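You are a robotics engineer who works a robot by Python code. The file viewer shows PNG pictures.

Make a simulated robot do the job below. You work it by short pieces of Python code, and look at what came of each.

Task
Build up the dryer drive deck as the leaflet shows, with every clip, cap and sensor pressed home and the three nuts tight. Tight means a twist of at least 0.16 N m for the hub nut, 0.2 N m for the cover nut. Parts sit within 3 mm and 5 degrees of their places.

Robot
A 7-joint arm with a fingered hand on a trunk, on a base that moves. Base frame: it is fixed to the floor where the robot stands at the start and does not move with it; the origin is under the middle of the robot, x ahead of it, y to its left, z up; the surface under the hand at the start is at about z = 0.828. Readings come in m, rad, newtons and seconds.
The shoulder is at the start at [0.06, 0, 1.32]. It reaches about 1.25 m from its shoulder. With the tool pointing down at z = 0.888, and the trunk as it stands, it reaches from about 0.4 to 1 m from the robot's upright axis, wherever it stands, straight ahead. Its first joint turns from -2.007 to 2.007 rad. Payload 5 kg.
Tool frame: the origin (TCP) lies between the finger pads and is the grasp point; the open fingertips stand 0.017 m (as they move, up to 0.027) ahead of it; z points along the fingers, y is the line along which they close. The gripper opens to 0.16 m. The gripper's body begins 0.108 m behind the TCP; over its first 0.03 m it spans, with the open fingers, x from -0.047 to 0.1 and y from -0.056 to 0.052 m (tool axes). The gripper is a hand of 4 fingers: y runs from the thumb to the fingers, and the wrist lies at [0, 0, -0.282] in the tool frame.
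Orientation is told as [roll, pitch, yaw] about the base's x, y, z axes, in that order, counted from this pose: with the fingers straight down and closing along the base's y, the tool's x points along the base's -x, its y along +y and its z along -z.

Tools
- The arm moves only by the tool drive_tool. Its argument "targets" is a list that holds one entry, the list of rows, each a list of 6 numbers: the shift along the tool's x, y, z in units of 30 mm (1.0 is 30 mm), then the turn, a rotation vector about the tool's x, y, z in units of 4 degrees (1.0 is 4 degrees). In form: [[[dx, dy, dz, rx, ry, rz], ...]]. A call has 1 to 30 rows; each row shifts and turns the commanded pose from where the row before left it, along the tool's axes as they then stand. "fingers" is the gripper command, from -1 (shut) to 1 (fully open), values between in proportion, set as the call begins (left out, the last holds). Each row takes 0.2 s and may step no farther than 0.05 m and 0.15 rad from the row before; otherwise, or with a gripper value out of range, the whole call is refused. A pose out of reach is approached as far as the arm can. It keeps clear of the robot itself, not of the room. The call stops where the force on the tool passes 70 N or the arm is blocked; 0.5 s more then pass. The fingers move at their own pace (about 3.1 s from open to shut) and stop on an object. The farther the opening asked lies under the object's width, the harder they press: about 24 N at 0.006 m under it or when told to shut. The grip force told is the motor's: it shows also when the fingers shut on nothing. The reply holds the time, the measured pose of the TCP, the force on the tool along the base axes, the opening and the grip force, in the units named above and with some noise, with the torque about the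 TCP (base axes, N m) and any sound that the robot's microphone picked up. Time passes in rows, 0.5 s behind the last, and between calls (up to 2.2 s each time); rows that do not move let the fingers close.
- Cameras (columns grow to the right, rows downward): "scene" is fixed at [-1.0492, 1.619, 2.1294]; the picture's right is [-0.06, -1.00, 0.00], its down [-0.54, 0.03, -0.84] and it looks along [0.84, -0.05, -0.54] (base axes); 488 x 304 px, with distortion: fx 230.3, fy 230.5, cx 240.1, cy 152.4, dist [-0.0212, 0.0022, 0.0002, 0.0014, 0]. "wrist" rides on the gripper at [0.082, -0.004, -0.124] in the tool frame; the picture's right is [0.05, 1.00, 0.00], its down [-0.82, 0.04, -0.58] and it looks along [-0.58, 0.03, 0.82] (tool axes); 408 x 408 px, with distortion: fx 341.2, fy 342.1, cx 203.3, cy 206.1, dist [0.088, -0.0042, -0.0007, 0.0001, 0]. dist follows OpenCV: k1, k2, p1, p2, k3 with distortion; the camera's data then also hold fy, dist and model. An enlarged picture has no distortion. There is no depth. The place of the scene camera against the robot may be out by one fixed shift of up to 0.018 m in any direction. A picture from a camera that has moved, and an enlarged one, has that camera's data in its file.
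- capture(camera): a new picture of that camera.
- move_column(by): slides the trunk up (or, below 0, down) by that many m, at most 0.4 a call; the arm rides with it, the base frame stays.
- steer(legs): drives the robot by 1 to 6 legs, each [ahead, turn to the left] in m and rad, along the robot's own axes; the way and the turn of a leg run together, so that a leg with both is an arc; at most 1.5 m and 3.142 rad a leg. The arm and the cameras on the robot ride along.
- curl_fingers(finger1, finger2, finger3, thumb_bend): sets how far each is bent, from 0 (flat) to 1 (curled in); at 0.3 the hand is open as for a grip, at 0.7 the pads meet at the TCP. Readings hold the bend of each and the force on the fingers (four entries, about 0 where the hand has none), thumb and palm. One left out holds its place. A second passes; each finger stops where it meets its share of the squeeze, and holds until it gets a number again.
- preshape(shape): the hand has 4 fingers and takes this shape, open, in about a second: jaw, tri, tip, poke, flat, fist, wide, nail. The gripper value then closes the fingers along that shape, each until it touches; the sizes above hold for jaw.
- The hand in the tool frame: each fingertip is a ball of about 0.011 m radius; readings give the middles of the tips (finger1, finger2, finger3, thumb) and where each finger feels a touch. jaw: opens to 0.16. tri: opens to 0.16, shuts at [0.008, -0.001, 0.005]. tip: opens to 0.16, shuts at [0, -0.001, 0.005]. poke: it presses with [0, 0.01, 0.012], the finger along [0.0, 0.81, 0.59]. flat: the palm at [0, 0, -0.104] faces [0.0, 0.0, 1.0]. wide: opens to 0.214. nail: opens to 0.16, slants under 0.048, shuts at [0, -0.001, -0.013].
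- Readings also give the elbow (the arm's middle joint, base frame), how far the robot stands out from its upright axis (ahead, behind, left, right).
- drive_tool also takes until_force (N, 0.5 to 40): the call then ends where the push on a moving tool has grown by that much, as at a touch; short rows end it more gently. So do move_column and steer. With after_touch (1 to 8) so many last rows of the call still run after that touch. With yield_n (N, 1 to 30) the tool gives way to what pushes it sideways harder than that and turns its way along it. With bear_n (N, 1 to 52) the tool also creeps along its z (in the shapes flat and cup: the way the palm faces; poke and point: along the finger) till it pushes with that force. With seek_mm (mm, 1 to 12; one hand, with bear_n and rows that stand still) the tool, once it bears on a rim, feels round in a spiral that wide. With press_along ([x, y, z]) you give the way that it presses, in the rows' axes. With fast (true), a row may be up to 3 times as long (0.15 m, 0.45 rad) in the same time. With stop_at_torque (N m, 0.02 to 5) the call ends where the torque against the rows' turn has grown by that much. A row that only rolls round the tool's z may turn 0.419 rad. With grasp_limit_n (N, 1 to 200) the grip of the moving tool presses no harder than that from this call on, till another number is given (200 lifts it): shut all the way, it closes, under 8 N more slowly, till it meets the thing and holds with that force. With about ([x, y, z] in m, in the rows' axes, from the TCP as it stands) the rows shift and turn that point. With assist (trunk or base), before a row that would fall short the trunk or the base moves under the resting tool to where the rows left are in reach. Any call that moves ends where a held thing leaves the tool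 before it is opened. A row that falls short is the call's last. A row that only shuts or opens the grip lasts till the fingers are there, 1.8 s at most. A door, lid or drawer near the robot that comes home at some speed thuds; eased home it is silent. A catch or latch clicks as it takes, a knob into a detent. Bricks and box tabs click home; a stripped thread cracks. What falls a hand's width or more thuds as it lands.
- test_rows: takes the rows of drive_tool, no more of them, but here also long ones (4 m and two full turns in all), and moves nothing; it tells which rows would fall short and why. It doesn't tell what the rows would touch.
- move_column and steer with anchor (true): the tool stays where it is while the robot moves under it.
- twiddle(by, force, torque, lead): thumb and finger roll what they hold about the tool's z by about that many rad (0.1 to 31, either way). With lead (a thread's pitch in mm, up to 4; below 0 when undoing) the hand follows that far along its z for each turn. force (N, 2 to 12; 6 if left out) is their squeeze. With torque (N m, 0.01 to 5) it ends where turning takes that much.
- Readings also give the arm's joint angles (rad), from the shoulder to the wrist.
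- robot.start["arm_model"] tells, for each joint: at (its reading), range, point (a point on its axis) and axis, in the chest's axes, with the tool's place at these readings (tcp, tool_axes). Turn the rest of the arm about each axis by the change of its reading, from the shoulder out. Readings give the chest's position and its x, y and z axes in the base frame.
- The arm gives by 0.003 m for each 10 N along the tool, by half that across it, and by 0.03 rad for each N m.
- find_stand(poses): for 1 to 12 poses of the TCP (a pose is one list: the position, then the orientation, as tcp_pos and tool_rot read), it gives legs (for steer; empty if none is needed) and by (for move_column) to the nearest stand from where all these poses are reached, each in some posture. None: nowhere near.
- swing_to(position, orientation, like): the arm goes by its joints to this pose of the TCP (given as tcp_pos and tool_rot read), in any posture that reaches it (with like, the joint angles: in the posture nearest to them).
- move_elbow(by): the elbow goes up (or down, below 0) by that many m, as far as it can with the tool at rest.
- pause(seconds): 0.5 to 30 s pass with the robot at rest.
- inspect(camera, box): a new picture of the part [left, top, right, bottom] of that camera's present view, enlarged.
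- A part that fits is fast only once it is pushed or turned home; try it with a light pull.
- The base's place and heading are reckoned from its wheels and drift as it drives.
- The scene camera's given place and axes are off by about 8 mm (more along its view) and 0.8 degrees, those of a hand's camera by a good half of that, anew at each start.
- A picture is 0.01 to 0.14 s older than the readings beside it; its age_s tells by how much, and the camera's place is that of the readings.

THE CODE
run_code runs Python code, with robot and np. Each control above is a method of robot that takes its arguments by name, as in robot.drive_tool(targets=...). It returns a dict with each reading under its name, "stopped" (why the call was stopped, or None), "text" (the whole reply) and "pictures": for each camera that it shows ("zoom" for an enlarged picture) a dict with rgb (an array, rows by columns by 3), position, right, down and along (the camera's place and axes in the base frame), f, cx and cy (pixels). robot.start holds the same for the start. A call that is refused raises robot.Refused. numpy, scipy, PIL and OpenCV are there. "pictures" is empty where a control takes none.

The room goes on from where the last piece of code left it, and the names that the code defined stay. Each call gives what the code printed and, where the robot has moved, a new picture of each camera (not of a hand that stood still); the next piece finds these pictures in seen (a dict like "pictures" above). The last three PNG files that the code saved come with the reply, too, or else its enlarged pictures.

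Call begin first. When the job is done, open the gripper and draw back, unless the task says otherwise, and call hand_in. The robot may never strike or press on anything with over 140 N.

Request:
begin()

```text
The code runs in /workdir/runs/start0.
time_s: 0.0
tcp_pos: [0.52, 0.3715, 1.089]
tool_rot: [0.001, 0.0, 0.0]
ft_force: [-0.1, 0.2, -0.6]
ft_torque: [0.0, 0.02, -0.02]
width: 0.16
grasp_force: 0.0
shape: jaw
bend: [0.3, 0.3, 0.3, 0.3]
finger forces: [0.0, 0.0, 0.1, 0.0, 0.0, 0.0]
fingertips: [[0.0298, 0.0905, 0.0069], [-0.0002, 0.0897, 0.0069], [-0.0301, 0.0899, 0.0068], [0.0002, -0.0923, 0.0044]]
joint angles: [-0.401, 0.564, 0.344, 1.998, -0.311, 0.628, -0.621]
elbow: [0.3319, 0.1304, 1.7207]
trunk travel left (down, up): [-0.675, 0.315]
robot x, y, heading: [0.0002, 0.0009, -0.001]
stands out: [0.587, 0.31, 0.474, 0.35]
chest position: [0.0, 0.0004, 1.3202]
chest axes: [[1.0, 0.0, -0.0001], [0.0, 1.0, -0.0002], [0.0001, 0.0002, 1.0]]
at 0 s; pictures: scene, wrist
```

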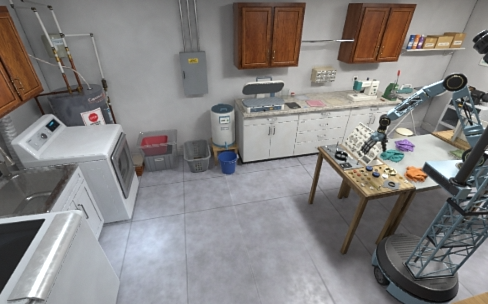

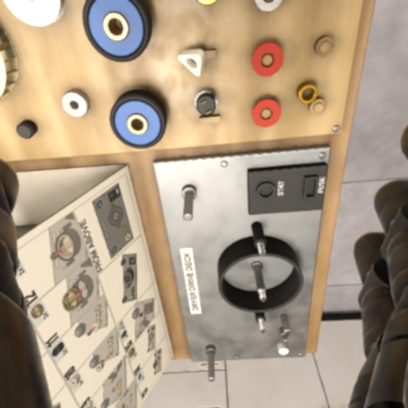

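```python
import numpy as np, cv2
from PIL import Image
print({k:(v if k!='pictures' else None) for k,v in robot.start.items()})
for c,p in robot.start['pictures'].items():
    print(c,{k:v for k,v in p.items() if k!='rgb'})
r=robot.inspect(camera='scene',box=[310,110,440,210])
print(r['text'])
r=robot.inspect(camera='wrist',box=[0,160,200,408])
print(r['text'], {k:v for k,v in r['pictures']['zoom'].items() if k!='rgb'}, r['pictures']['zoom']['rgb'].shape)
```

```text
{'stopped': None, 'text': 'time_s: 0.0\ntcp_pos: [0.52, 0.3715, 1.089]\ntool_rot: [0.001, 0.0, 0.0]\nft_force: [-0.1, 0.2, -0.6]\nft_torque: [0.0, 0.02, -0.02]\nwidth: 0.16\ngrasp_force: 0.0\nshape: jaw\nbend: [0.3, 0.3, 0.3, 0.3]\nfinger forces: [0.0, 0.0, 0.1, 0.0, 0.0, 0.0]\nfingertips: [[0.0298, 0.0905, 0.0069], [-0.0002, 0.0897, 0.0069], [-0.0301, 0.0899, 0.0068], [0.0002, -0.0923, 0.0044]]\njoint angles: [-0.401, 0.564, 0.344, 1.998, -0.311, 0.628, -0.621]\nelbow: [0.3319, 0.1304, 1.7207]\ntrunk travel left (down, up): [-0.675, 0.315]\nrobot x, y, heading: [0.0002, 0.0009, -0.001]\nstands out: [0.587, 0.31, 0.474, 0.35]\nchest position: [0.0, 0.0004, 1.3202]\nchest axes: [[1.0, 0.0, -0.0001], [0.0, 1.0, -0.0002], [0.0001, 0.0002, 1.0]]', 'time_s': 0.0, 'tcp_pos': [0.52, 0.3715, 1.089], 'tool_rot': [0.001, 0.0, 0.0], 'ft_force': [-0.1, 0.2, -0.6], 'ft_torque': [0.0, 0.02, -0.02], 'width': 0.16, 'grasp_force': 0.0, 'shape': 'jaw', 'bend': [0.3, 0.3, 0.3, 0.3], 'finger forces': [0.0, 0.0, 0.1, 0.0, 0.0, 0.0], 'fingertips': [[0.0298, 0.0905, 0.0069], [-0.0002, 0.0897, 0.0069], [-0.0301, 0.0899, 0.0068], [0.0002, -0.0923, 0.0044]], 'joint angles': [-0.401, 0.564, 0.344, 1.998, -0.311, 0.628, -0.621], 'elbow': [0.3319, 0.1304, 1.7207], 'trunk travel left (down, up)': [-0.675, 0.315], 'robot x, y, heading':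 [0.0002, 0.0009, -0.001], 'stands out': [0.587, 0.31, 0.474, 0.35], 'chest position': [0.0, 0.0004, 1.3202], 'chest axes': [[1.0, 0.0, -0.0001], [0.0, 1.0, -0.0002], [0.0001, 0.0002, 1.0]], 'pictures': None, 'arm_model': {'at': [-0.40195, 0.56461, 0.34296, 1.99805, -0.31084, 0.62884, -0.62151], 'range': [[-1.95477, 1.95477], [-0.31416, 2.70526], [-2.56563, 2.56563], [0.03491, 2.56563], [-2.86234, 2.86234], [-2.00713, 2.00713], [-3.00197, 3.00197]], 'point': [[0.0599, -0.0003, -0.0999], [0.0599, -0.0003, 0.0001], [0.1336, 0.031, 0.1266], [0.3316, 0.131, 0.4001], [0.4123, 0.2208, 0.305], [0.5196, 0.3707, 0.0517], [0.5196, 0.3707, -0.0183]], 'axis': [[0.0001, 0.0002, -1.0], [-0.3913, 0.9203, 0.0002], [0.4924, 0.2092, 0.8449], [-0.6299, 0.7555, 0.1801], [0.3426, 0.4784, -0.8086], [-0.813, 0.5823, 0.0001], [0.0001, 0.0002, -1.0]], 'slides': [False, False, False, False, False, False, False], 'tcp': [0.5196, 0.3708, -0.23], 'tool_axes': [[-1.0, 0.0, -0.0001], [0.0, 1.0, 0.0002], [0.0001, 0.0002, -1.0]]}}
scene {'position': array([-1.0492,  1.619 ,  2.1294]), 'right': array([-0.0568, -0.9984,  0.    ]), 'down': array([-0.5365,  0.0305, -0.8433]), 'along': array([ 0.842 , -0.0479, -0.5374]), 'f': 230.3, 'cx': 240.1, 'cy': 152.4, 'fy': 230.5, 'dist': array([-0.0212,  0.0022,  0.0002,  0.0014,  0.    ]), 'model': 'radial', 'age_s': 0.111}
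wrist {'position': array([0.4387, 0.3674, 1.2121]), 'right': array([-0.0512,  0.9987,  0.0012]), 'down': array([0.8154, 0.041 , 0.5774]), 'along': array([ 0.5765,  0.0305, -0.8165]), 'f': 341.2, 'cx': 203.3, 'cy': 206.1, 'fy': 342.1, 'dist': array([ 0.088 , -0.0042, -0.0007,  0.0001,  0.    ]), 'model': 'radial', 'age_s': 0.09}
3.04 times; it has an f, cx and cy of its own
1.69 times; it has an f, cx and cy of its own {'position': array([0.4387, 0.3674, 1.2121]), 'right': array([-0.0512,  0.9987,  0.0012]), 'down': array([0.8154, 0.041 , 0.5774]), 'along': array([ 0.5765,  0.0305, -0.8165]), 'f': 575.4, 'cx': 337.7, 'cy': 77.4, 'age_s': 0.09} (408, 408, 3)
at 0 s; pictures: 002_zoom.png, 003_zoom.png
```

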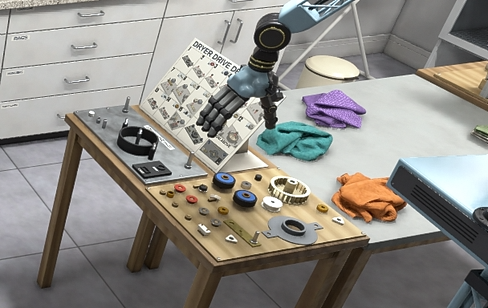

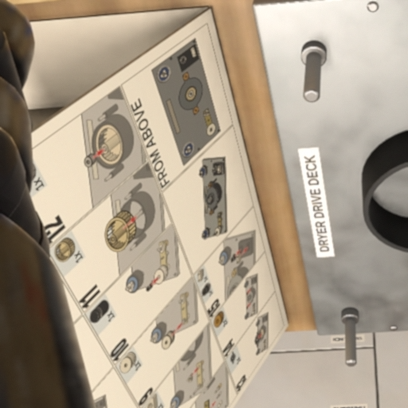

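```python
from scipy.spatial.transform import Rotation as Rot
import os, json
R0=np.diag([-1.,1.,-1.])
def rpy2R(r): return Rot.from_euler('xyz',r).as_matrix()@R0
def R2rpy(R): return Rot.from_matrix(R@R0.T).as_euler('xyz')
S={'last':robot.start}
def upd(r):
    if 'tcp_pos' in r: S['last']=r
    return r
def pose():
    r=S['last']; return np.array(r['tcp_pos']), rpy2R(r['tool_rot'])
def ray(p,u,v):
    fy=p.get('fy',p['f'])
    if 'dist' in p and p['dist'] is not None:
        K=np.array([[p['f'],0,p['cx']],[0,fy,p['cy']],[0,0,1.]])
        x,y=cv2.undistortPoints(np.array([[[u,v]]],float),K,np.array(p['dist'],float))[0,0]
    else: x,y=(u-p['cx'])/p['f'],(v-p['cy'])/fy
    d=np.array(p['right'])*x+np.array(p['down'])*y+np.array(p['along'])
    return np.array(p['position']),d/np.linalg.norm(d)
def onz(p,u,v,z):
    o,d=ray(p,u,v); return o+d*(z-o[2])/d[2]
def proj(p,X):
    X=np.atleast_2d(X)-np.array(p['position'])
    c=np.stack([X@p['right'],X@p['down'],X@p['along']],1)
    fy=p.get('fy',p['f'])
    K=np.array([[p['f'],0,p['cx']],[0,fy,p['cy']],[0,0,1.]])
    D=np.array(p['dist'],float) if p.get('dist') is not None else np.zeros(5)
    return cv2.projectPoints(c,np.zeros(3),np.zeros(3),K,D)[0][:,0]
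def tri(obs):
    A=np.zeros((3,3));b=np.zeros(3)
    for p,u,v in obs:
        o,d=ray(p,u,v);M=np.eye(3)-np.outer(d,d);A+=M;b+=M@o
    X=np.linalg.solve(A,b)
    return X,[np.round(proj(p,X)[0]-[u,v],1) for p,u,v in obs]
w0=robot.start['pictures']['wrist']; s0=robot.start['pictures']['scene']
for n,(u,v) in dict(deckNL=(154,161),deckNR=(329,147),deckFR=(305,356),deckFL=(192,362),leafN=(127,165),leafF=(173,357),ringc=(260,279),boardTL=(0,0),boardTR=(370,0)).items():
    print(n,onz(w0,u,v,0.83).round(3))
z=robot.inspect(camera='scene',box=[310,110,440,210])['pictures']['zoom']
for n,(u,v) in dict(t1=(66,115),t2=(218,268),t3=(368,238),leafb1=(219,171),leafb2=(139,105),deck1=(74,112),deck2=(143,184)).items():
    print(n,onz(z,u,v,0.83).round(3))
```

```text
deckNL [0.643 0.317 0.83 ]
deckNR [0.614 0.529 0.83 ]
deckFR [1.051 0.595 0.83 ]
deckFL [1.085 0.379 0.83 ]
leafN [0.65  0.283 0.83 ]
leafF [1.07  0.341 0.83 ]
ringc [0.847 0.48  0.83 ]
boardTL [0.485 0.182 0.83 ]
boardTR [0.467 0.525 0.83 ]
t1 [1.043 0.653 0.83 ]
t2 [0.255 0.518 0.83 ]
t3 [0.347 0.039 0.83 ]
leafb1 [0.68  0.286 0.83 ]
leafb2 [1.097 0.362 0.83 ]
deck1 [1.062 0.617 0.83 ]
deck2 [0.627 0.556 0.83 ]
at 0 s; pictures: 004_zoom.png
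```

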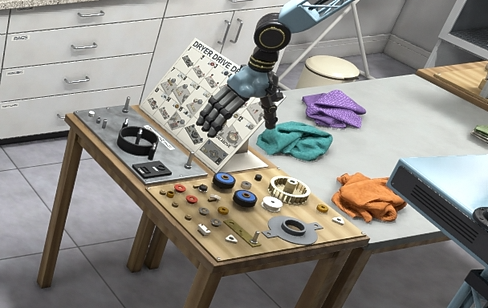

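```python
z=robot.inspect(camera='scene',box=[290,100,488,304])['pictures']['zoom']
z2=robot.inspect(camera='scene',box=[90,130,400,304])['pictures']['zoom']
for n,(u,v) in dict(leg1=(310,203),leg2=(344,252),leg3=(376,246),dryer=(131,218),washer=(118,304),bucket=(228,174),cab=(300,156),tab=(450,303)).items():
    print(n,onz(s0,u,v,0.0).round(3))
print(onz(s0,450,303,0.8),onz(s0,487,293,0.8))
```

```text
leg1 [1.033 0.604 0.   ]
leg2 [0.324 0.471 0.   ]
leg3 [0.371 0.102 0.   ]
dryer [0.906 2.816 0.   ]
washer [-0.054  2.608  0.   ]
bucket [1.696 1.645 0.   ]
cab [2.118 0.431 0.   ]
tab [-0.214 -0.23   0.   ]
[-0.5279966   0.46455689  0.8       ] [-0.4944759   0.21520153  0.8       ]
at 0 s; pictures: 005_zoom.png, 006_zoom.png
```

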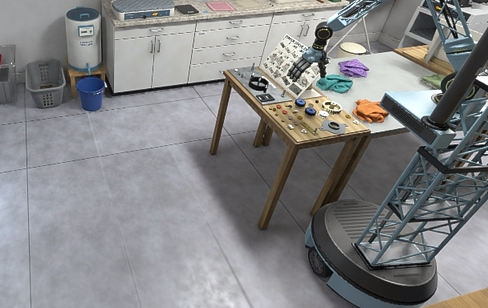

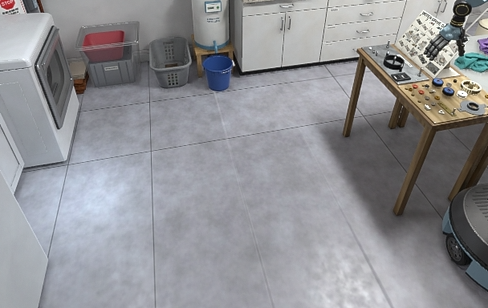

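```python
U=np.deg2rad(4)
def rows_between(p0,Ra,p1,Rb,step=0.04,astep=0.12,n=None):
    rv=Rot.from_matrix(Ra.T@Rb).as_rotvec()
    if n is None: n=max(1,int(np.ceil(max(np.linalg.norm(p1-p0)/step,np.linalg.norm(rv)/astep))))
    rows=[];R=Ra.copy();d=(p1-p0)/n
    for i in range(n):
        rows.append(list(map(float,np.r_[R.T@d/0.03,rv/n/U])))
        R=R@Rot.from_rotvec(rv/n).as_matrix()
    return rows
def brief(r):
    print('t',r.get('time_s'),'pos',r.get('tcp_pos'),'rot',r.get('tool_rot'),'F',r.get('ft_force'),'T',r.get('ft_torque'),'w',r.get('width'),'g',r.get('grasp_force'),'STOP' if r.get('stopped') else '',r.get('stopped') or '')
    known=('time_s','tcp_pos','tool_rot','ft_force','ft_torque','width','grasp_force','shape','bend','finger forces','fingertips','joint angles','elbow','trunk travel','robot x','stands out','chest ')
    for l in r['text'].split('\n'):
        if not l.startswith(known): print('   >',l)
def drive(rows,quiet=False,**kw):
    r=None
    for i in range(0,len(rows),30):
        r=upd(robot.drive_tool(targets=[rows[i:i+30]],**kw))
        if r['stopped']: break
    if not quiet or r['stopped']: brief(r)
    return r
def move(p=None,R=None,step=0.04,astep=0.12,quiet=False,**kw):
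    p0,Ra=pose()
    p1=p0 if p is None else np.array(p,float)
    Rb=Ra if R is None else (rpy2R(R) if np.ndim(R)==1 else R)
    return drive(rows_between(p0,Ra,p1,Rb,step,astep),quiet=quiet,**kw)
def test(p,R):
    p0,Ra=pose(); Rb=rpy2R(R) if np.ndim(R)==1 else R
    rows=rows_between(p0,Ra,np.array(p,float),Rb,0.1,0.3)
    print(robot.test_rows(targets=[rows])['text'])
def cap(c='wrist'): return robot.capture(camera=c)['pictures'][c]
def zoom(box,c='wrist'): return robot.inspect(camera=c,box=[int(b) for b in box])['pictures']['zoom']
def save(img,name,scale=1):
    if isinstance(img,dict): img=img['rgb']
    im=Image.fromarray(np.asarray(img).astype(np.uint8))
    if scale!=1: im=im.resize((int(im.width*scale),int(im.height*scale)),Image.LANCZOS)
    im.save(name)
def mosaic(n=3,box=(0,0,408,408),c='wrist'):
    # stitched enlarged picture, as one pinhole picture
    l,t,r_,b=box; zs=[]
    W=(r_-l)/n
    ny=int(round((b-t)/W))
    for j in range(ny):
        for i in range(n):
            zs.append(zoom([max(0,l+i*W-3),max(0,t+j*W-3),min(408,l+(i+1)*W+3),min(408,t+(j+1)*W+3)],c))
    f=float(np.median([z['f'] for z in zs])); s=f/341.2
    cx,cy=(203.3-l)*s,(206.1-t)*s
    out=np.zeros((int((b-t)*s),int((r_-l)*s),3),np.uint8)
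    for z in zs:
        k=f/z['f'];M=np.array([[k,0,cx-k*z['cx']],[0,k,cy-k*z['cy']]])
        w=cv2.warpAffine(z['rgb'],M,out.shape[1::-1],flags=cv2.INTER_CUBIC,borderMode=cv2.BORDER_REPLICATE)
        m=cv2.warpAffine(np.ones(z['rgb'].shape[:2],np.uint8),M,out.shape[1::-1],flags=cv2.INTER_NEAREST)
        out[m>0]=w[m>0]
    p={k:zs[0][k] for k in('position','right','down','along')};p.update(f=f,cx=cx,cy=cy,rgb=out)
    return p
test([0.45,0.42,1.2],[0,0,0])
test([0.1,0.6,1.3],[0,-0.3,1.6])
print(robot.test_rows.__doc__)
```

```text
every row is in reach
fingertips at the last pose, as now bent (base frame): [[0.42, 0.51, 1.194], [0.45, 0.51, 1.194], [0.48, 0.51, 1.194], [0.45, 0.328, 1.197]]
every row is in reach
fingertips at the last pose, as now bent (base frame): [[0.011, 0.571, 1.285], [0.01, 0.599, 1.294], [0.009, 0.628, 1.303], [0.192, 0.604, 1.297]]
None
at 0 s; pictures: scene, wrist
```

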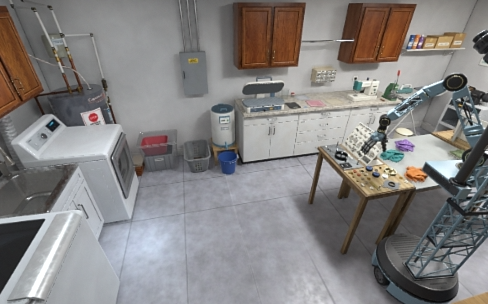

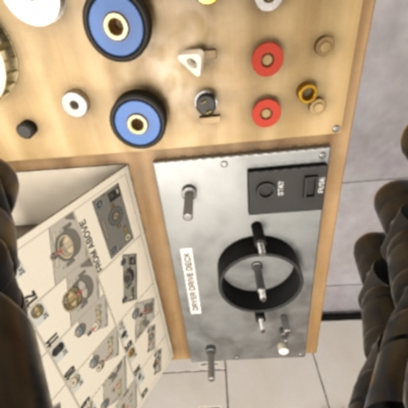

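```python
move([0.5,0.4,1.25])
test([0.1,0.6,1.3],[0,0,2.9])
move([0.1,0.6,1.3],[0,0,2.9])
print(S['last']['joint angles'])
```

```text
t 1.5 pos [0.5003, 0.4004, 1.2505] rot [0.001, -0.002, 0.0] F [1.0, 0.2, 0.5] T [-0.01, 0.03, 0.0] w 0.16 g 0.0  
   > joints allow a turn about the tool's z of: [4.712, -3.142]
every row is in reach
fingertips at the last pose, as now bent (base frame): [[0.107, 0.505, 1.295], [0.078, 0.512, 1.295], [0.049, 0.519, 1.295], [0.122, 0.688, 1.297]]
t 7.0 pos [0.0979, 0.5987, 1.3002] rot [0.0, 0.002, 2.903] F [-0.2, -0.1, 0.0] T [0.03, 0.0, -0.02] w 0.16 g 0.1  
   > joints allow a turn about the tool's z of: [3.84, -1.047]
[-0.635, 0.534, 1.164, 1.829, -0.543, 1.143, -2.485]
at 7 s; pictures: scene, wrist
```

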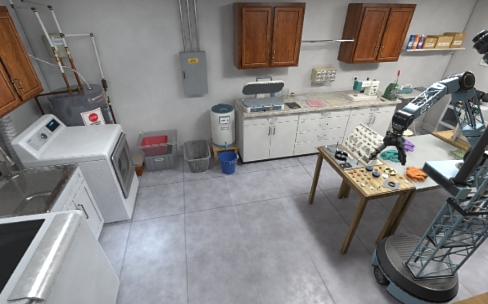

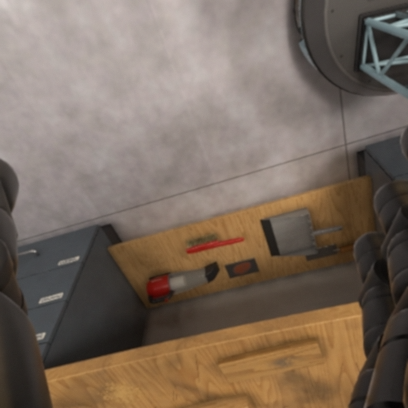

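```python
w1=seen['wrist']
for n,(u,v,zz) in dict(cabfoot=(110,225,0),cabfoot2=(20,247,0),cab2=(358,152,0),top1=(46,370,0.9),top2=(358,303,0.9),top1b=(46,370,0.8),top2b=(358,303,0.8),base=(300,45,0.15),base2=(340,88,0.2),base3=(390,94,0.2)).items():
    print(n,onz(w1,u,v,zz).round(3))
move([0.2,0.7,1.35],[0,0,2.9])
w2=cap()
save(w2,'a.png',2)
z=zoom([400,250,488,304],'scene')
```

```text
cabfoot [-0.837  1.28   0.   ]
cabfoot2 [-0.891  1.803  0.   ]
cab2 [-0.646  0.03  -0.   ]
top1 [-0.639  1.172  0.9  ]
top2 [-0.517  0.356  0.9  ]
top1b [-0.794  1.284  0.8  ]
top2b [-0.649  0.313  0.8  ]
base [-0.115  0.309  0.15 ]
base2 [-0.268  0.187  0.2  ]
base3 [-0.324  0.02   0.2  ]
t 8.3 pos [0.2018, 0.6998, 1.352] rot [0.002, 0.0, 2.9] F [0.0, 0.1, -0.7] T [0.0, 0.01, 0.02] w 0.16 g 0.0  
   > joints allow a turn about the tool's z of: [6.109, -0.524]
at 8 s; pictures: scene, wrist, a.png
```

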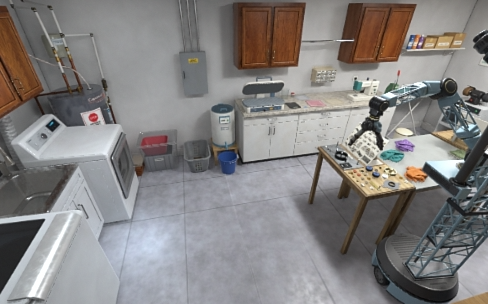

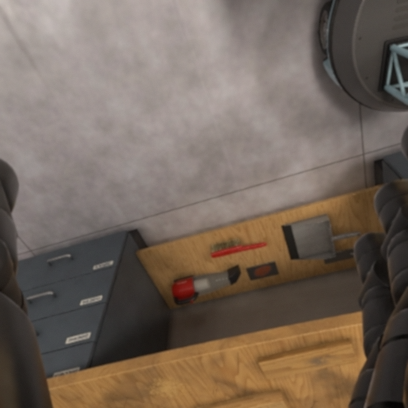

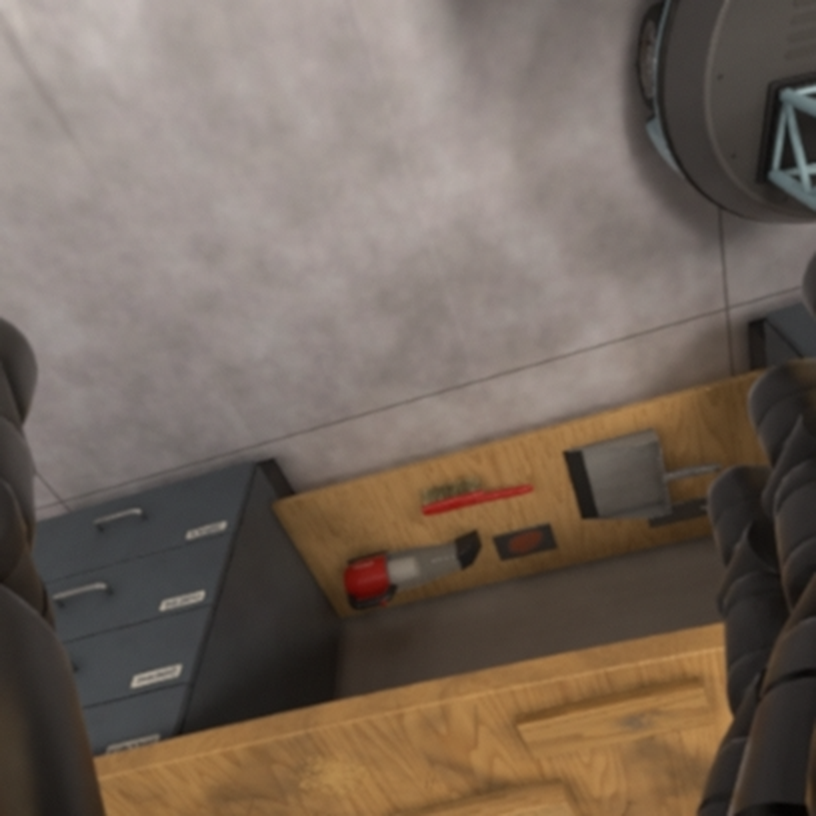

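```python
move([0.35,0.45,1.33],[0,0,1.4],quiet=True)
move([0.48,0.05,1.3],[0,0,0])
r=upd(robot.steer(legs=[[-0.08,0],[0,1.719]])); print(r['text'])
```

```text
t 14.3 pos [0.4802, 0.0502, 1.3023] rot [0.001, 0.002, 0.0] F [-0.1, -1.0, 0.6] T [0.01, -0.02, 0.01] w 0.16 g 0.0  
   > joints allow a turn about the tool's z of: [4.363, -1.396]
time_s: 19.6
tcp_pos: [-0.2073, 0.4649, 1.3025]
tool_rot: [-0.004, 0.0, 1.738]
ft_force: [-1.1, 0.9, -0.6]
ft_torque: [0.03, 0.02, -0.02]
width: 0.16
grasp_force: 0.1
shape: jaw
bend: [0.3, 0.3, 0.3, 0.3]
finger forces: [0.0, 0.1, 0.1, 0.0, 0.0, 0.0]
fingertips: [[0.03, 0.0905, 0.0064], [-0.0003, 0.0899, 0.0058], [-0.0301, 0.0902, 0.0058], [0.0002, -0.0923, 0.0044]]
joint angles: [0.272, -0.04, 0.384, 2.236, 0.014, 0.942, -1.473]
elbow: [-0.1046, 0.0827, 1.8217]
trunk travel left (down, up): [-0.675, 0.315]
robot x, y, heading: [-0.0781, -0.0043, 1.731]
stands out: [0.537, 0.31, 0.365, 0.35]
chest position: [-0.0809, -0.0002, 1.3203]
chest axes: [[-0.161, 0.9869, 0.0], [-0.9869, -0.161, -0.0001], [-0.0001, 0.0, 1.0]]
at 20 s; pictures: scene, wrist
```

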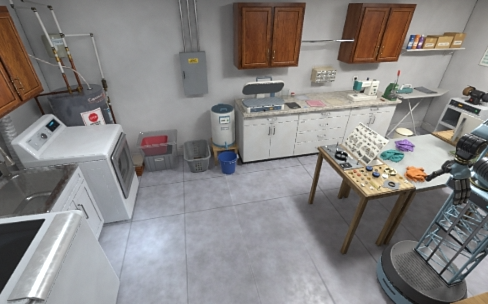

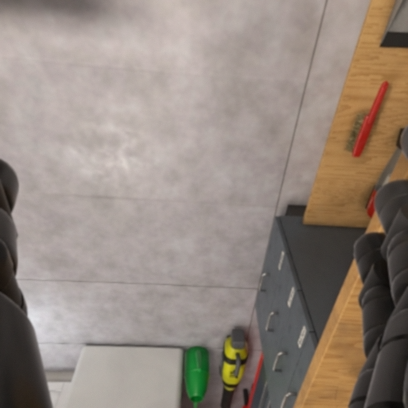

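```python
ref_scene=zoom([310,115,430,200],'scene'); save(ref_scene,'a.png',2)
r=upd(robot.steer(legs=[[0.7,0],[0.47,-1.583],[0.47,0]])); print(r['text'])
```

```text
time_s: 29.9
tcp_pos: [0.9871, 1.2144, 1.3037]
tool_rot: [-0.003, 0.001, 0.141]
ft_force: [-0.3, -0.3, 0.2]
ft_torque: [0.04, -0.06, 0.0]
width: 0.16
grasp_force: 0.1
shape: jaw
bend: [0.3, 0.3, 0.3, 0.3]
finger forces: [0.0, 0.0, 0.1, 0.1, 0.1, 0.0]
fingertips: [[0.03, 0.0905, 0.0064], [-0.0003, 0.0899, 0.0058], [-0.0301, 0.0902, 0.0058], [0.0002, -0.0923, 0.0044]]
joint angles: [0.272, -0.038, 0.384, 2.236, 0.014, 0.944, -1.473]
elbow: [0.5997, 1.1243, 1.8203]
trunk travel left (down, up): [-0.675, 0.315]
robot x, y, heading: [0.5183, 1.1036, 0.137]
stands out: [0.536, 0.31, 0.365, 0.35]
chest position: [0.5181, 1.1003, 1.3203]
chest axes: [[0.9908, 0.135, 0.0007], [-0.135, 0.9908, -0.0001], [-0.0007, 0.0, 1.0]]
cut short: leg 2
at 30 s; pictures: scene, wrist, a.png
```

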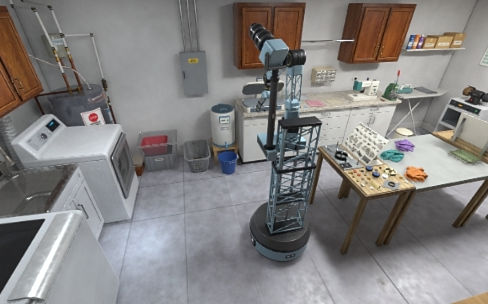

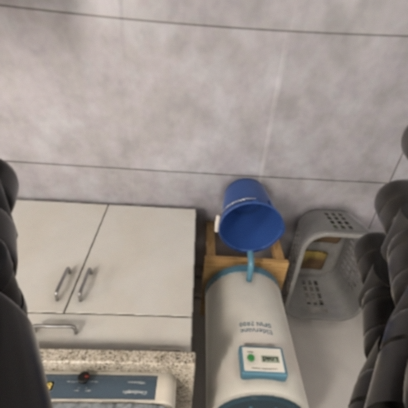

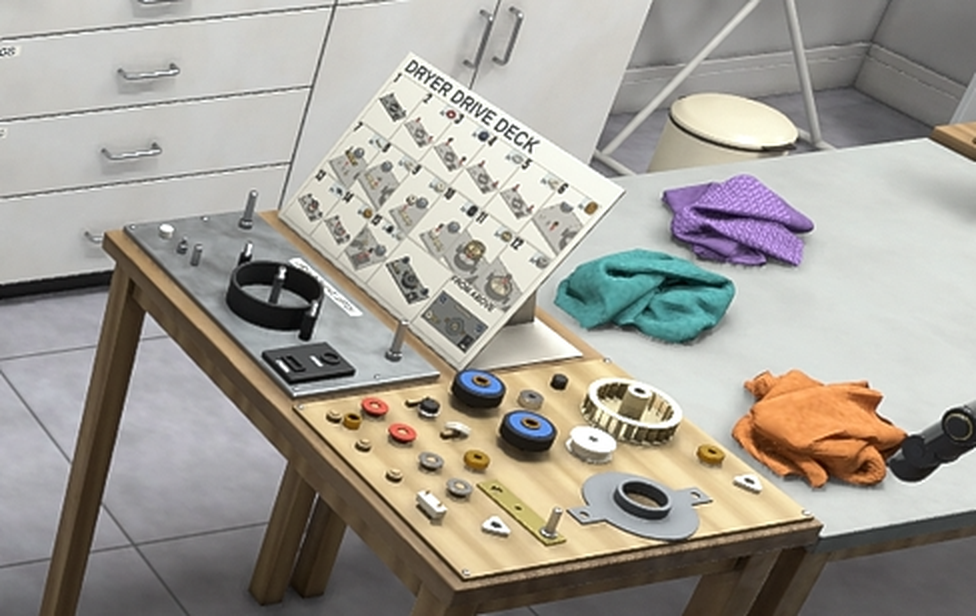

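```python
r=upd(robot.steer(legs=[[0.04,0],[0,-1.560],[0.10,0]])); print(r['text'])
```

```text
time_s: 36.0
tcp_pos: [0.6905, 0.5381, 1.3034]
tool_rot: [-0.004, -0.002, -1.424]
ft_force: [-1.2, 0.8, -0.2]
ft_torque: [-0.05, 0.01, 0.0]
width: 0.16
grasp_force: 0.0
shape: jaw
bend: [0.3, 0.3, 0.3, 0.3]
finger forces: [0.1, 0.0, 0.0, 0.1, 0.0, 0.0]
fingertips: [[0.03, 0.0905, 0.0064], [-0.0003, 0.0899, 0.0058], [-0.0301, 0.0902, 0.0058], [0.0002, -0.0923, 0.0044]]
joint angles: [0.272, -0.04, 0.382, 2.236, 0.016, 0.944, -1.473]
elbow: [0.595, 0.924, 1.8181]
trunk travel left (down, up): [-0.675, 0.315]
robot x, y, heading: [0.5727, 1.0072, -1.428]
stands out: [0.536, 0.31, 0.365, 0.35]
chest position: [0.5721, 1.0069, 1.3203]
chest axes: [[0.1417, -0.9899, 0.0005], [0.9899, 0.1417, 0.0], [0.0, 0.0005, 1.0]]
at 36 s; pictures: scene, wrist
```

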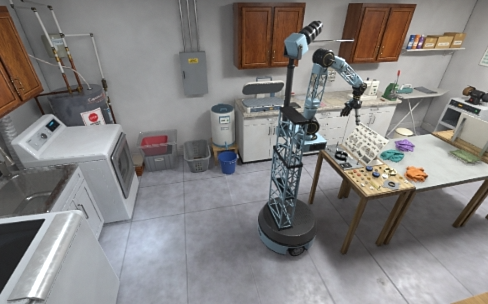

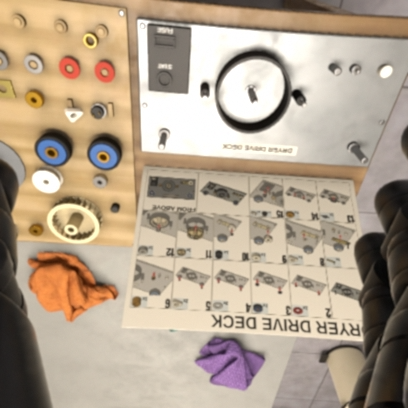

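```python
YAW=-1.428
w3=seen['wrist']
print(onz(w3,145,168,0.83),onz(w3,352,178,0.83))
move([0.84,0.43,1.2],[0,0,YAW])
m=mosaic(3)
save(m['rgb'][::-1,::-1],'a.png')
```

```text
[0.62441856 0.27287699 0.83      ] [1.03197245 0.33090147 0.83      ]
t 37.6 pos [0.8401, 0.4302, 1.2002] rot [-0.004, 0.003, -1.424] F [0.2, -0.3, -0.2] T [0.0, 0.01, 0.03] w 0.16 g 0.0  
   > joints allow a turn about the tool's z of: [5.236, -2.793]
at 38 s; pictures: scene, wrist, a.png
```

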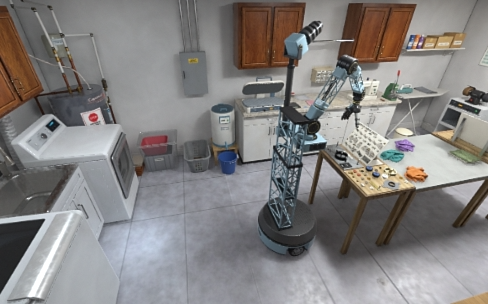

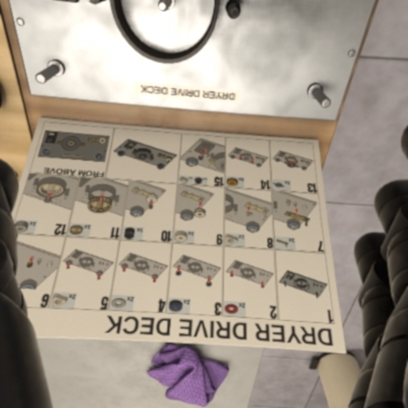

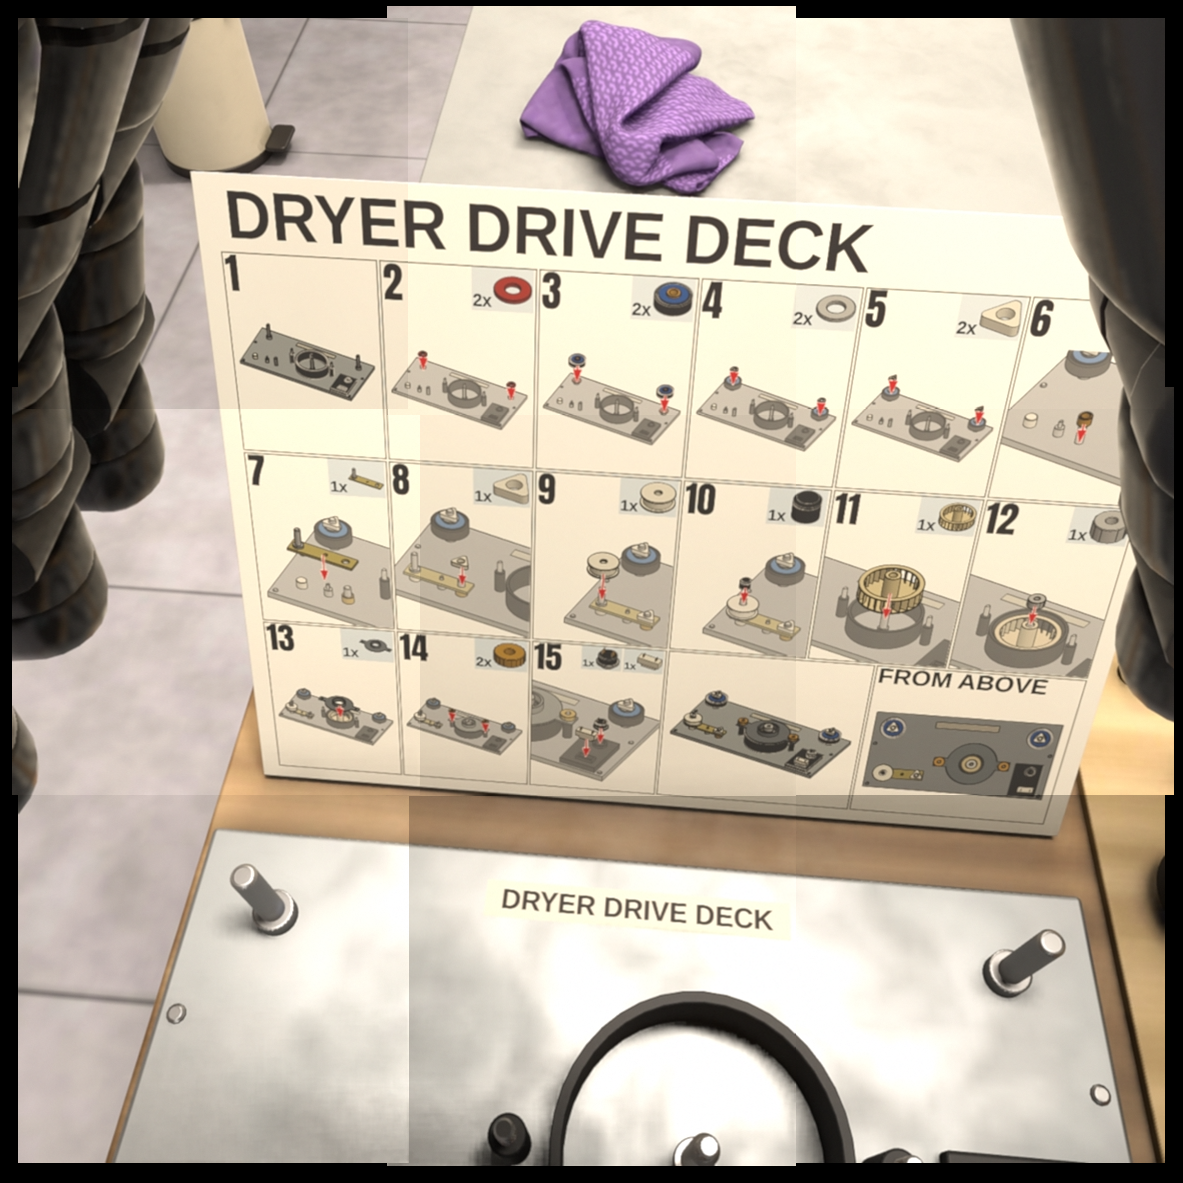

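```python
def Rt(yaw,pitch=0,roll=0): return Rot.from_euler('z',yaw).as_matrix()@Rot.from_euler('y',pitch).as_matrix()@Rot.from_euler('x',roll).as_matrix()@R0
CAMT=np.array([0.082,-0.004,-0.124])
def camto(c,R,**kw): return move(np.array(c)-R@CAMT,R,**kw)
w4=seen['wrist']
print(tri([(w3,123,328),(w4,14,335)]) , tri([(w3,146,168),(w4,42,118)]))
camto([0.79,0.50,1.17],Rt(YAW,-0.35))
```

```text
(array([ 0.63297678, -0.0058126 ,  0.99822631]), [array([-0. ,  0.5]), array([ 0.1, -0.7])]) (array([0.62689062, 0.27587818, 0.83239529]), [array([ 0.2, -0.5]), array([-0.3,  0.7])])
t 39.1 pos [0.81, 0.3814, 1.081] rot [0.006, -0.348, -1.439] F [0.5, -0.4, -0.4] T [0.05, -0.04, 0.0] w 0.16 g 0.1  
   > joints allow a turn about the tool's z of: [5.411, -2.967]
at 39 s; pictures: scene, wrist
```

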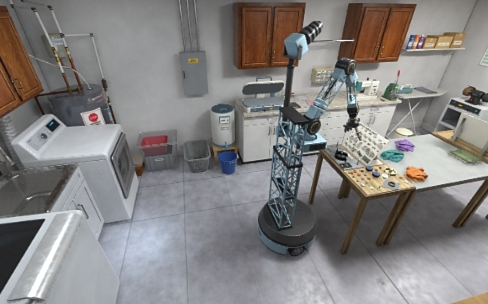

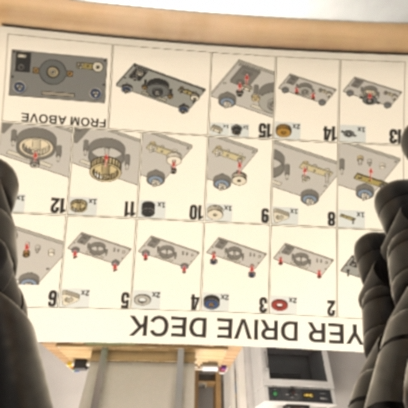

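```python
def panels(boxes,name,cols=3):
    ims=[zoom(b)['rgb'][::-1,::-1] for b in boxes]
    while len(ims)%cols: ims.append(np.zeros_like(ims[0]))
    g=np.vstack([np.hstack(ims[i:i+cols]) for i in range(0,len(ims),cols)])
    save(g,name,1.25)
def bx(u,v,s=80): return [max(0,u-s/2),max(0,v-s/2),min(408,u+s/2),min(408,v+s/2)]
panels([bx(303,270,90),bx(235,268,90),bx(168,268,90),bx(98,266,90),bx(42,266,84)],'a.png')
panels([bx(368,186),bx(303,184),bx(238,182),bx(172,178,86),bx(104,174,86),bx(43,170,86)],'b.png')
panels([bx(370,100,76),bx(307,98),bx(243,96),bx(160,86,100),bx(58,80,110)],'c.png')
```

```text
at 39 s; pictures: a.png, b.png, c.png
```

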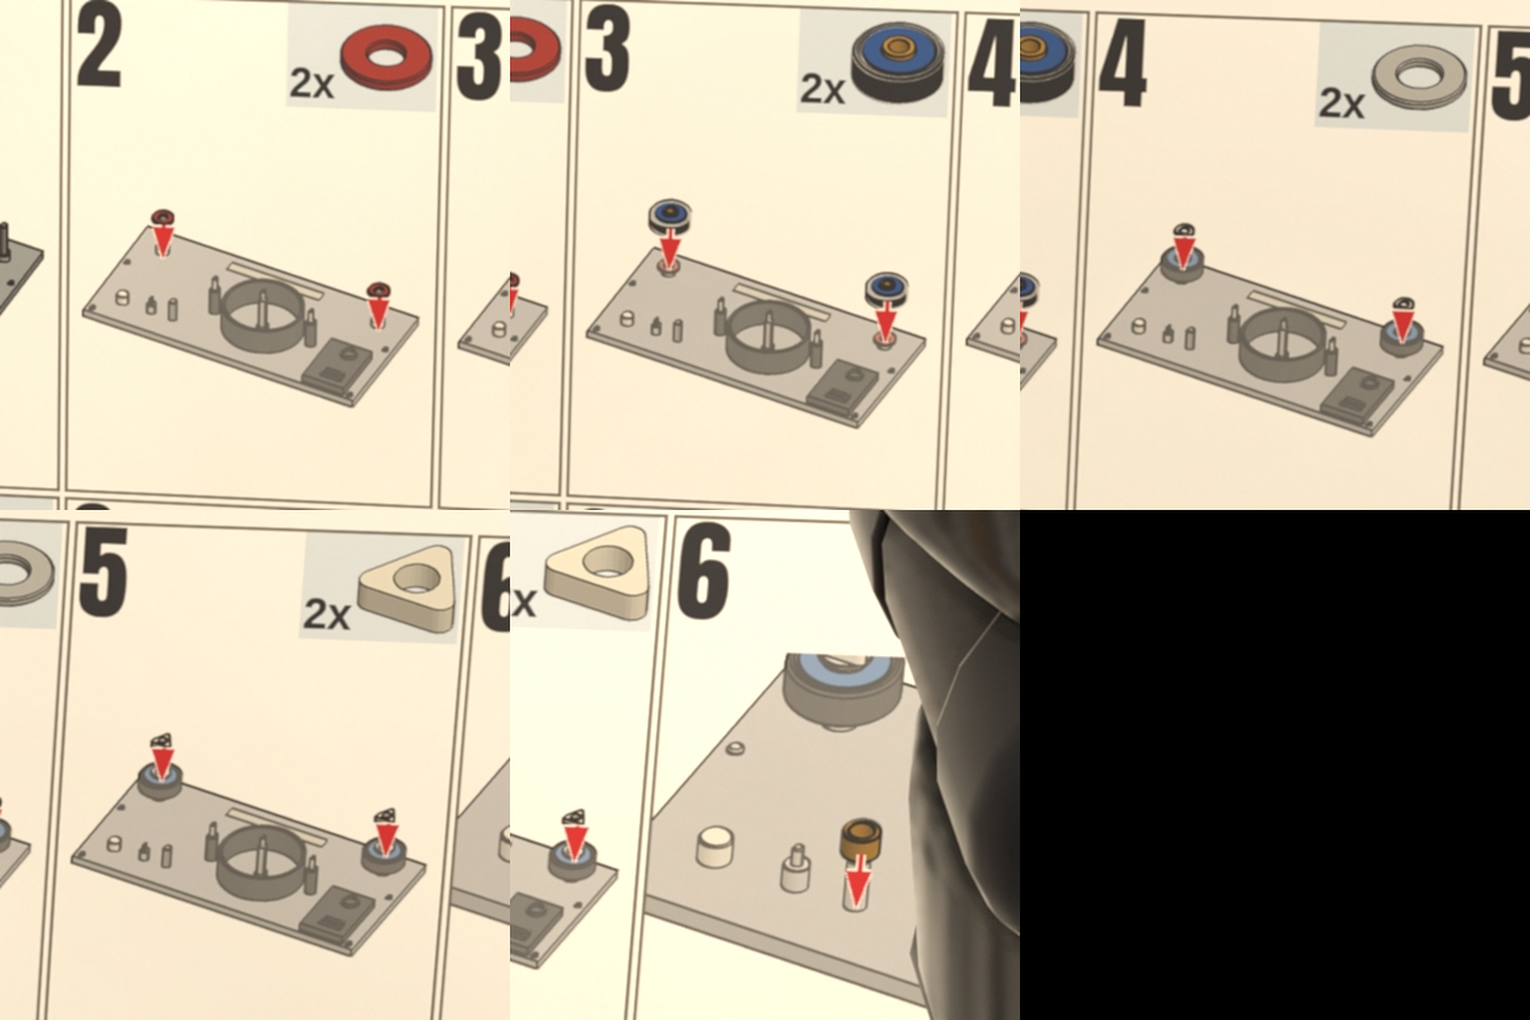

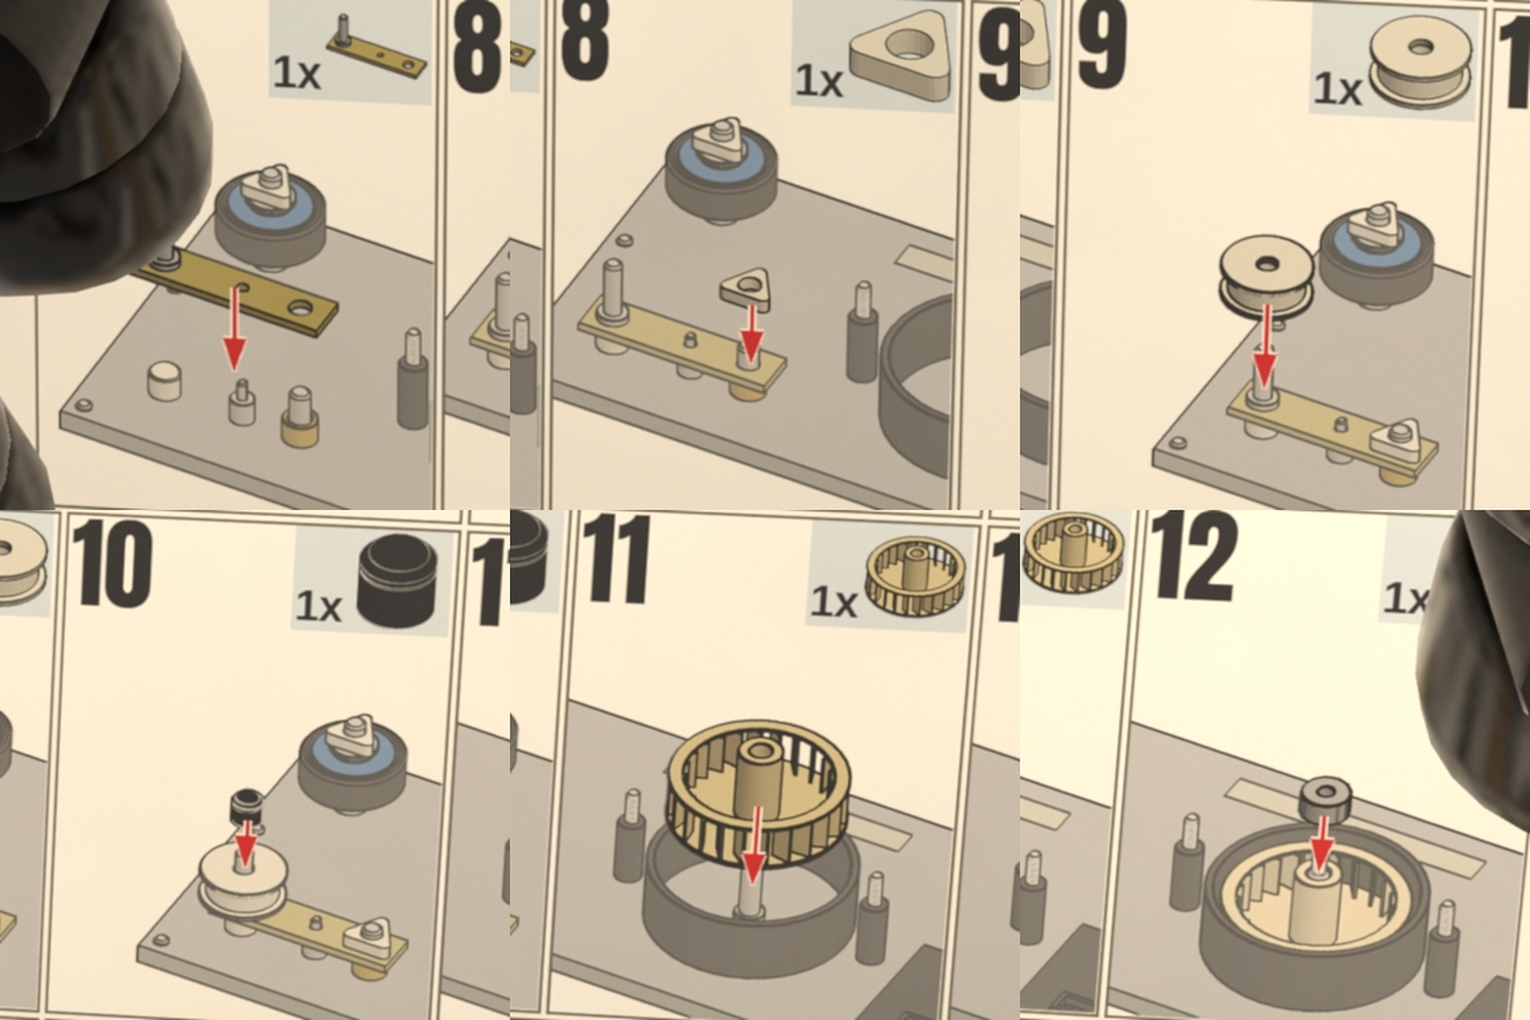

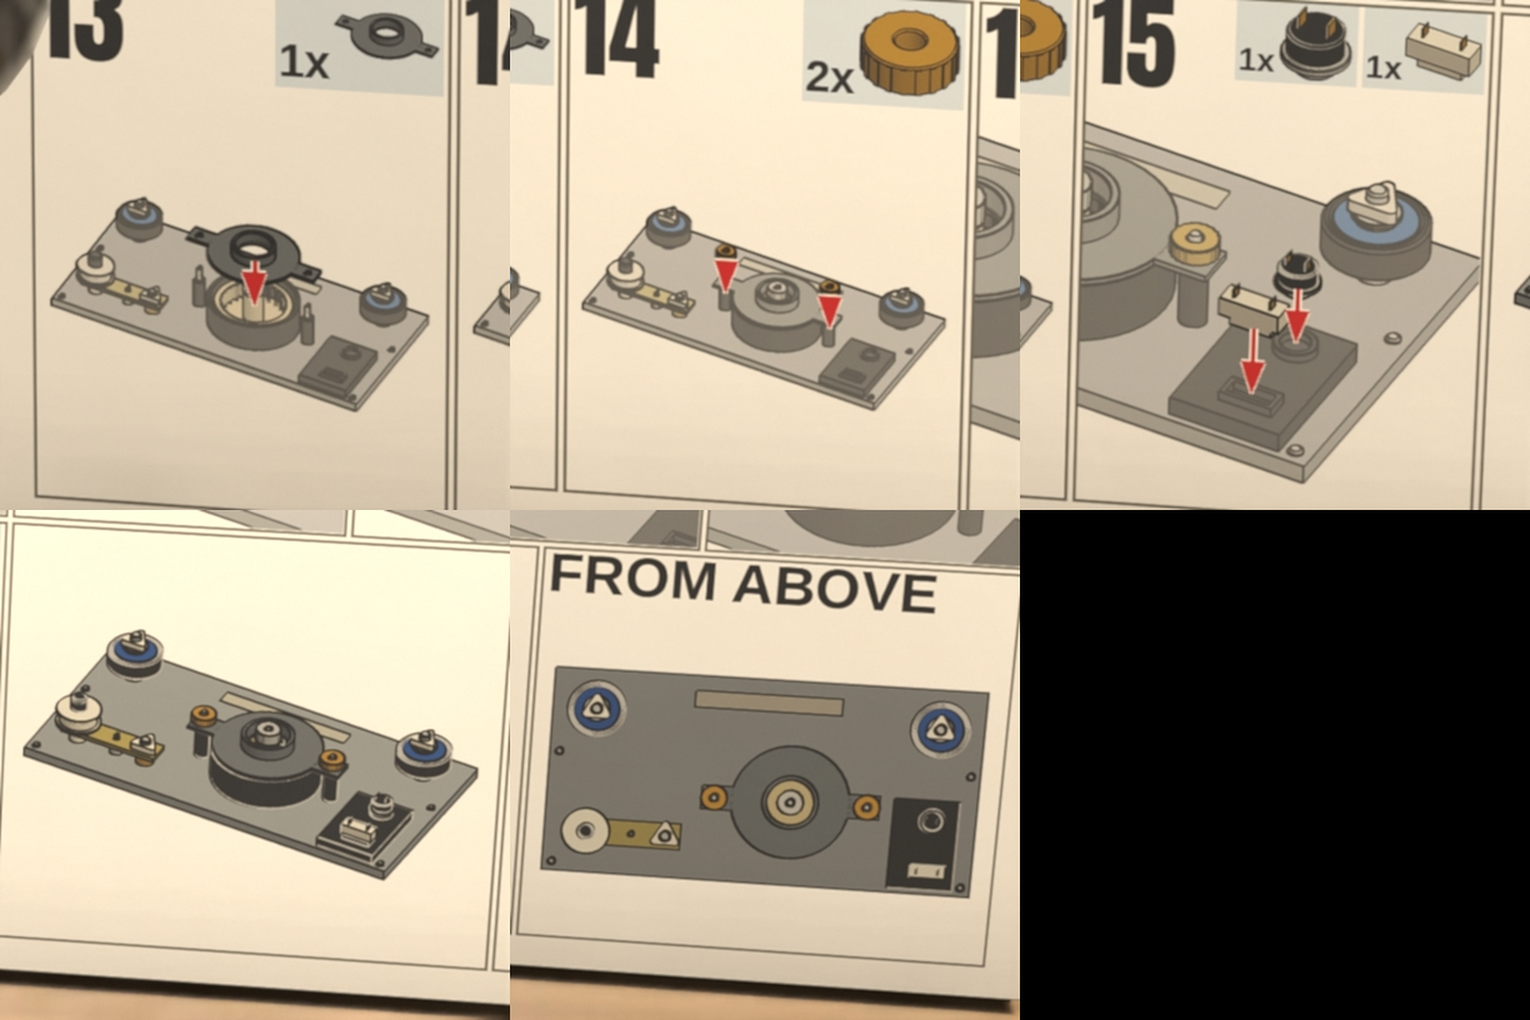

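```python
camto([0.69,0.42,1.13],Rt(YAW,-0.15))
m=mosaic(3); save(m['rgb'][::-1,::-1],'a.png')
```

```text
t 40.4 pos [0.7095, 0.3224, 1.0186] rot [-0.001, -0.151, -1.421] F [-0.1, -0.1, 0.5] T [-0.07, 0.0, -0.02] w 0.16 g 0.1  
   > joints allow a turn about the tool's z of: [5.585, -2.443]
at 40 s; pictures: scene, wrist, a.png
```

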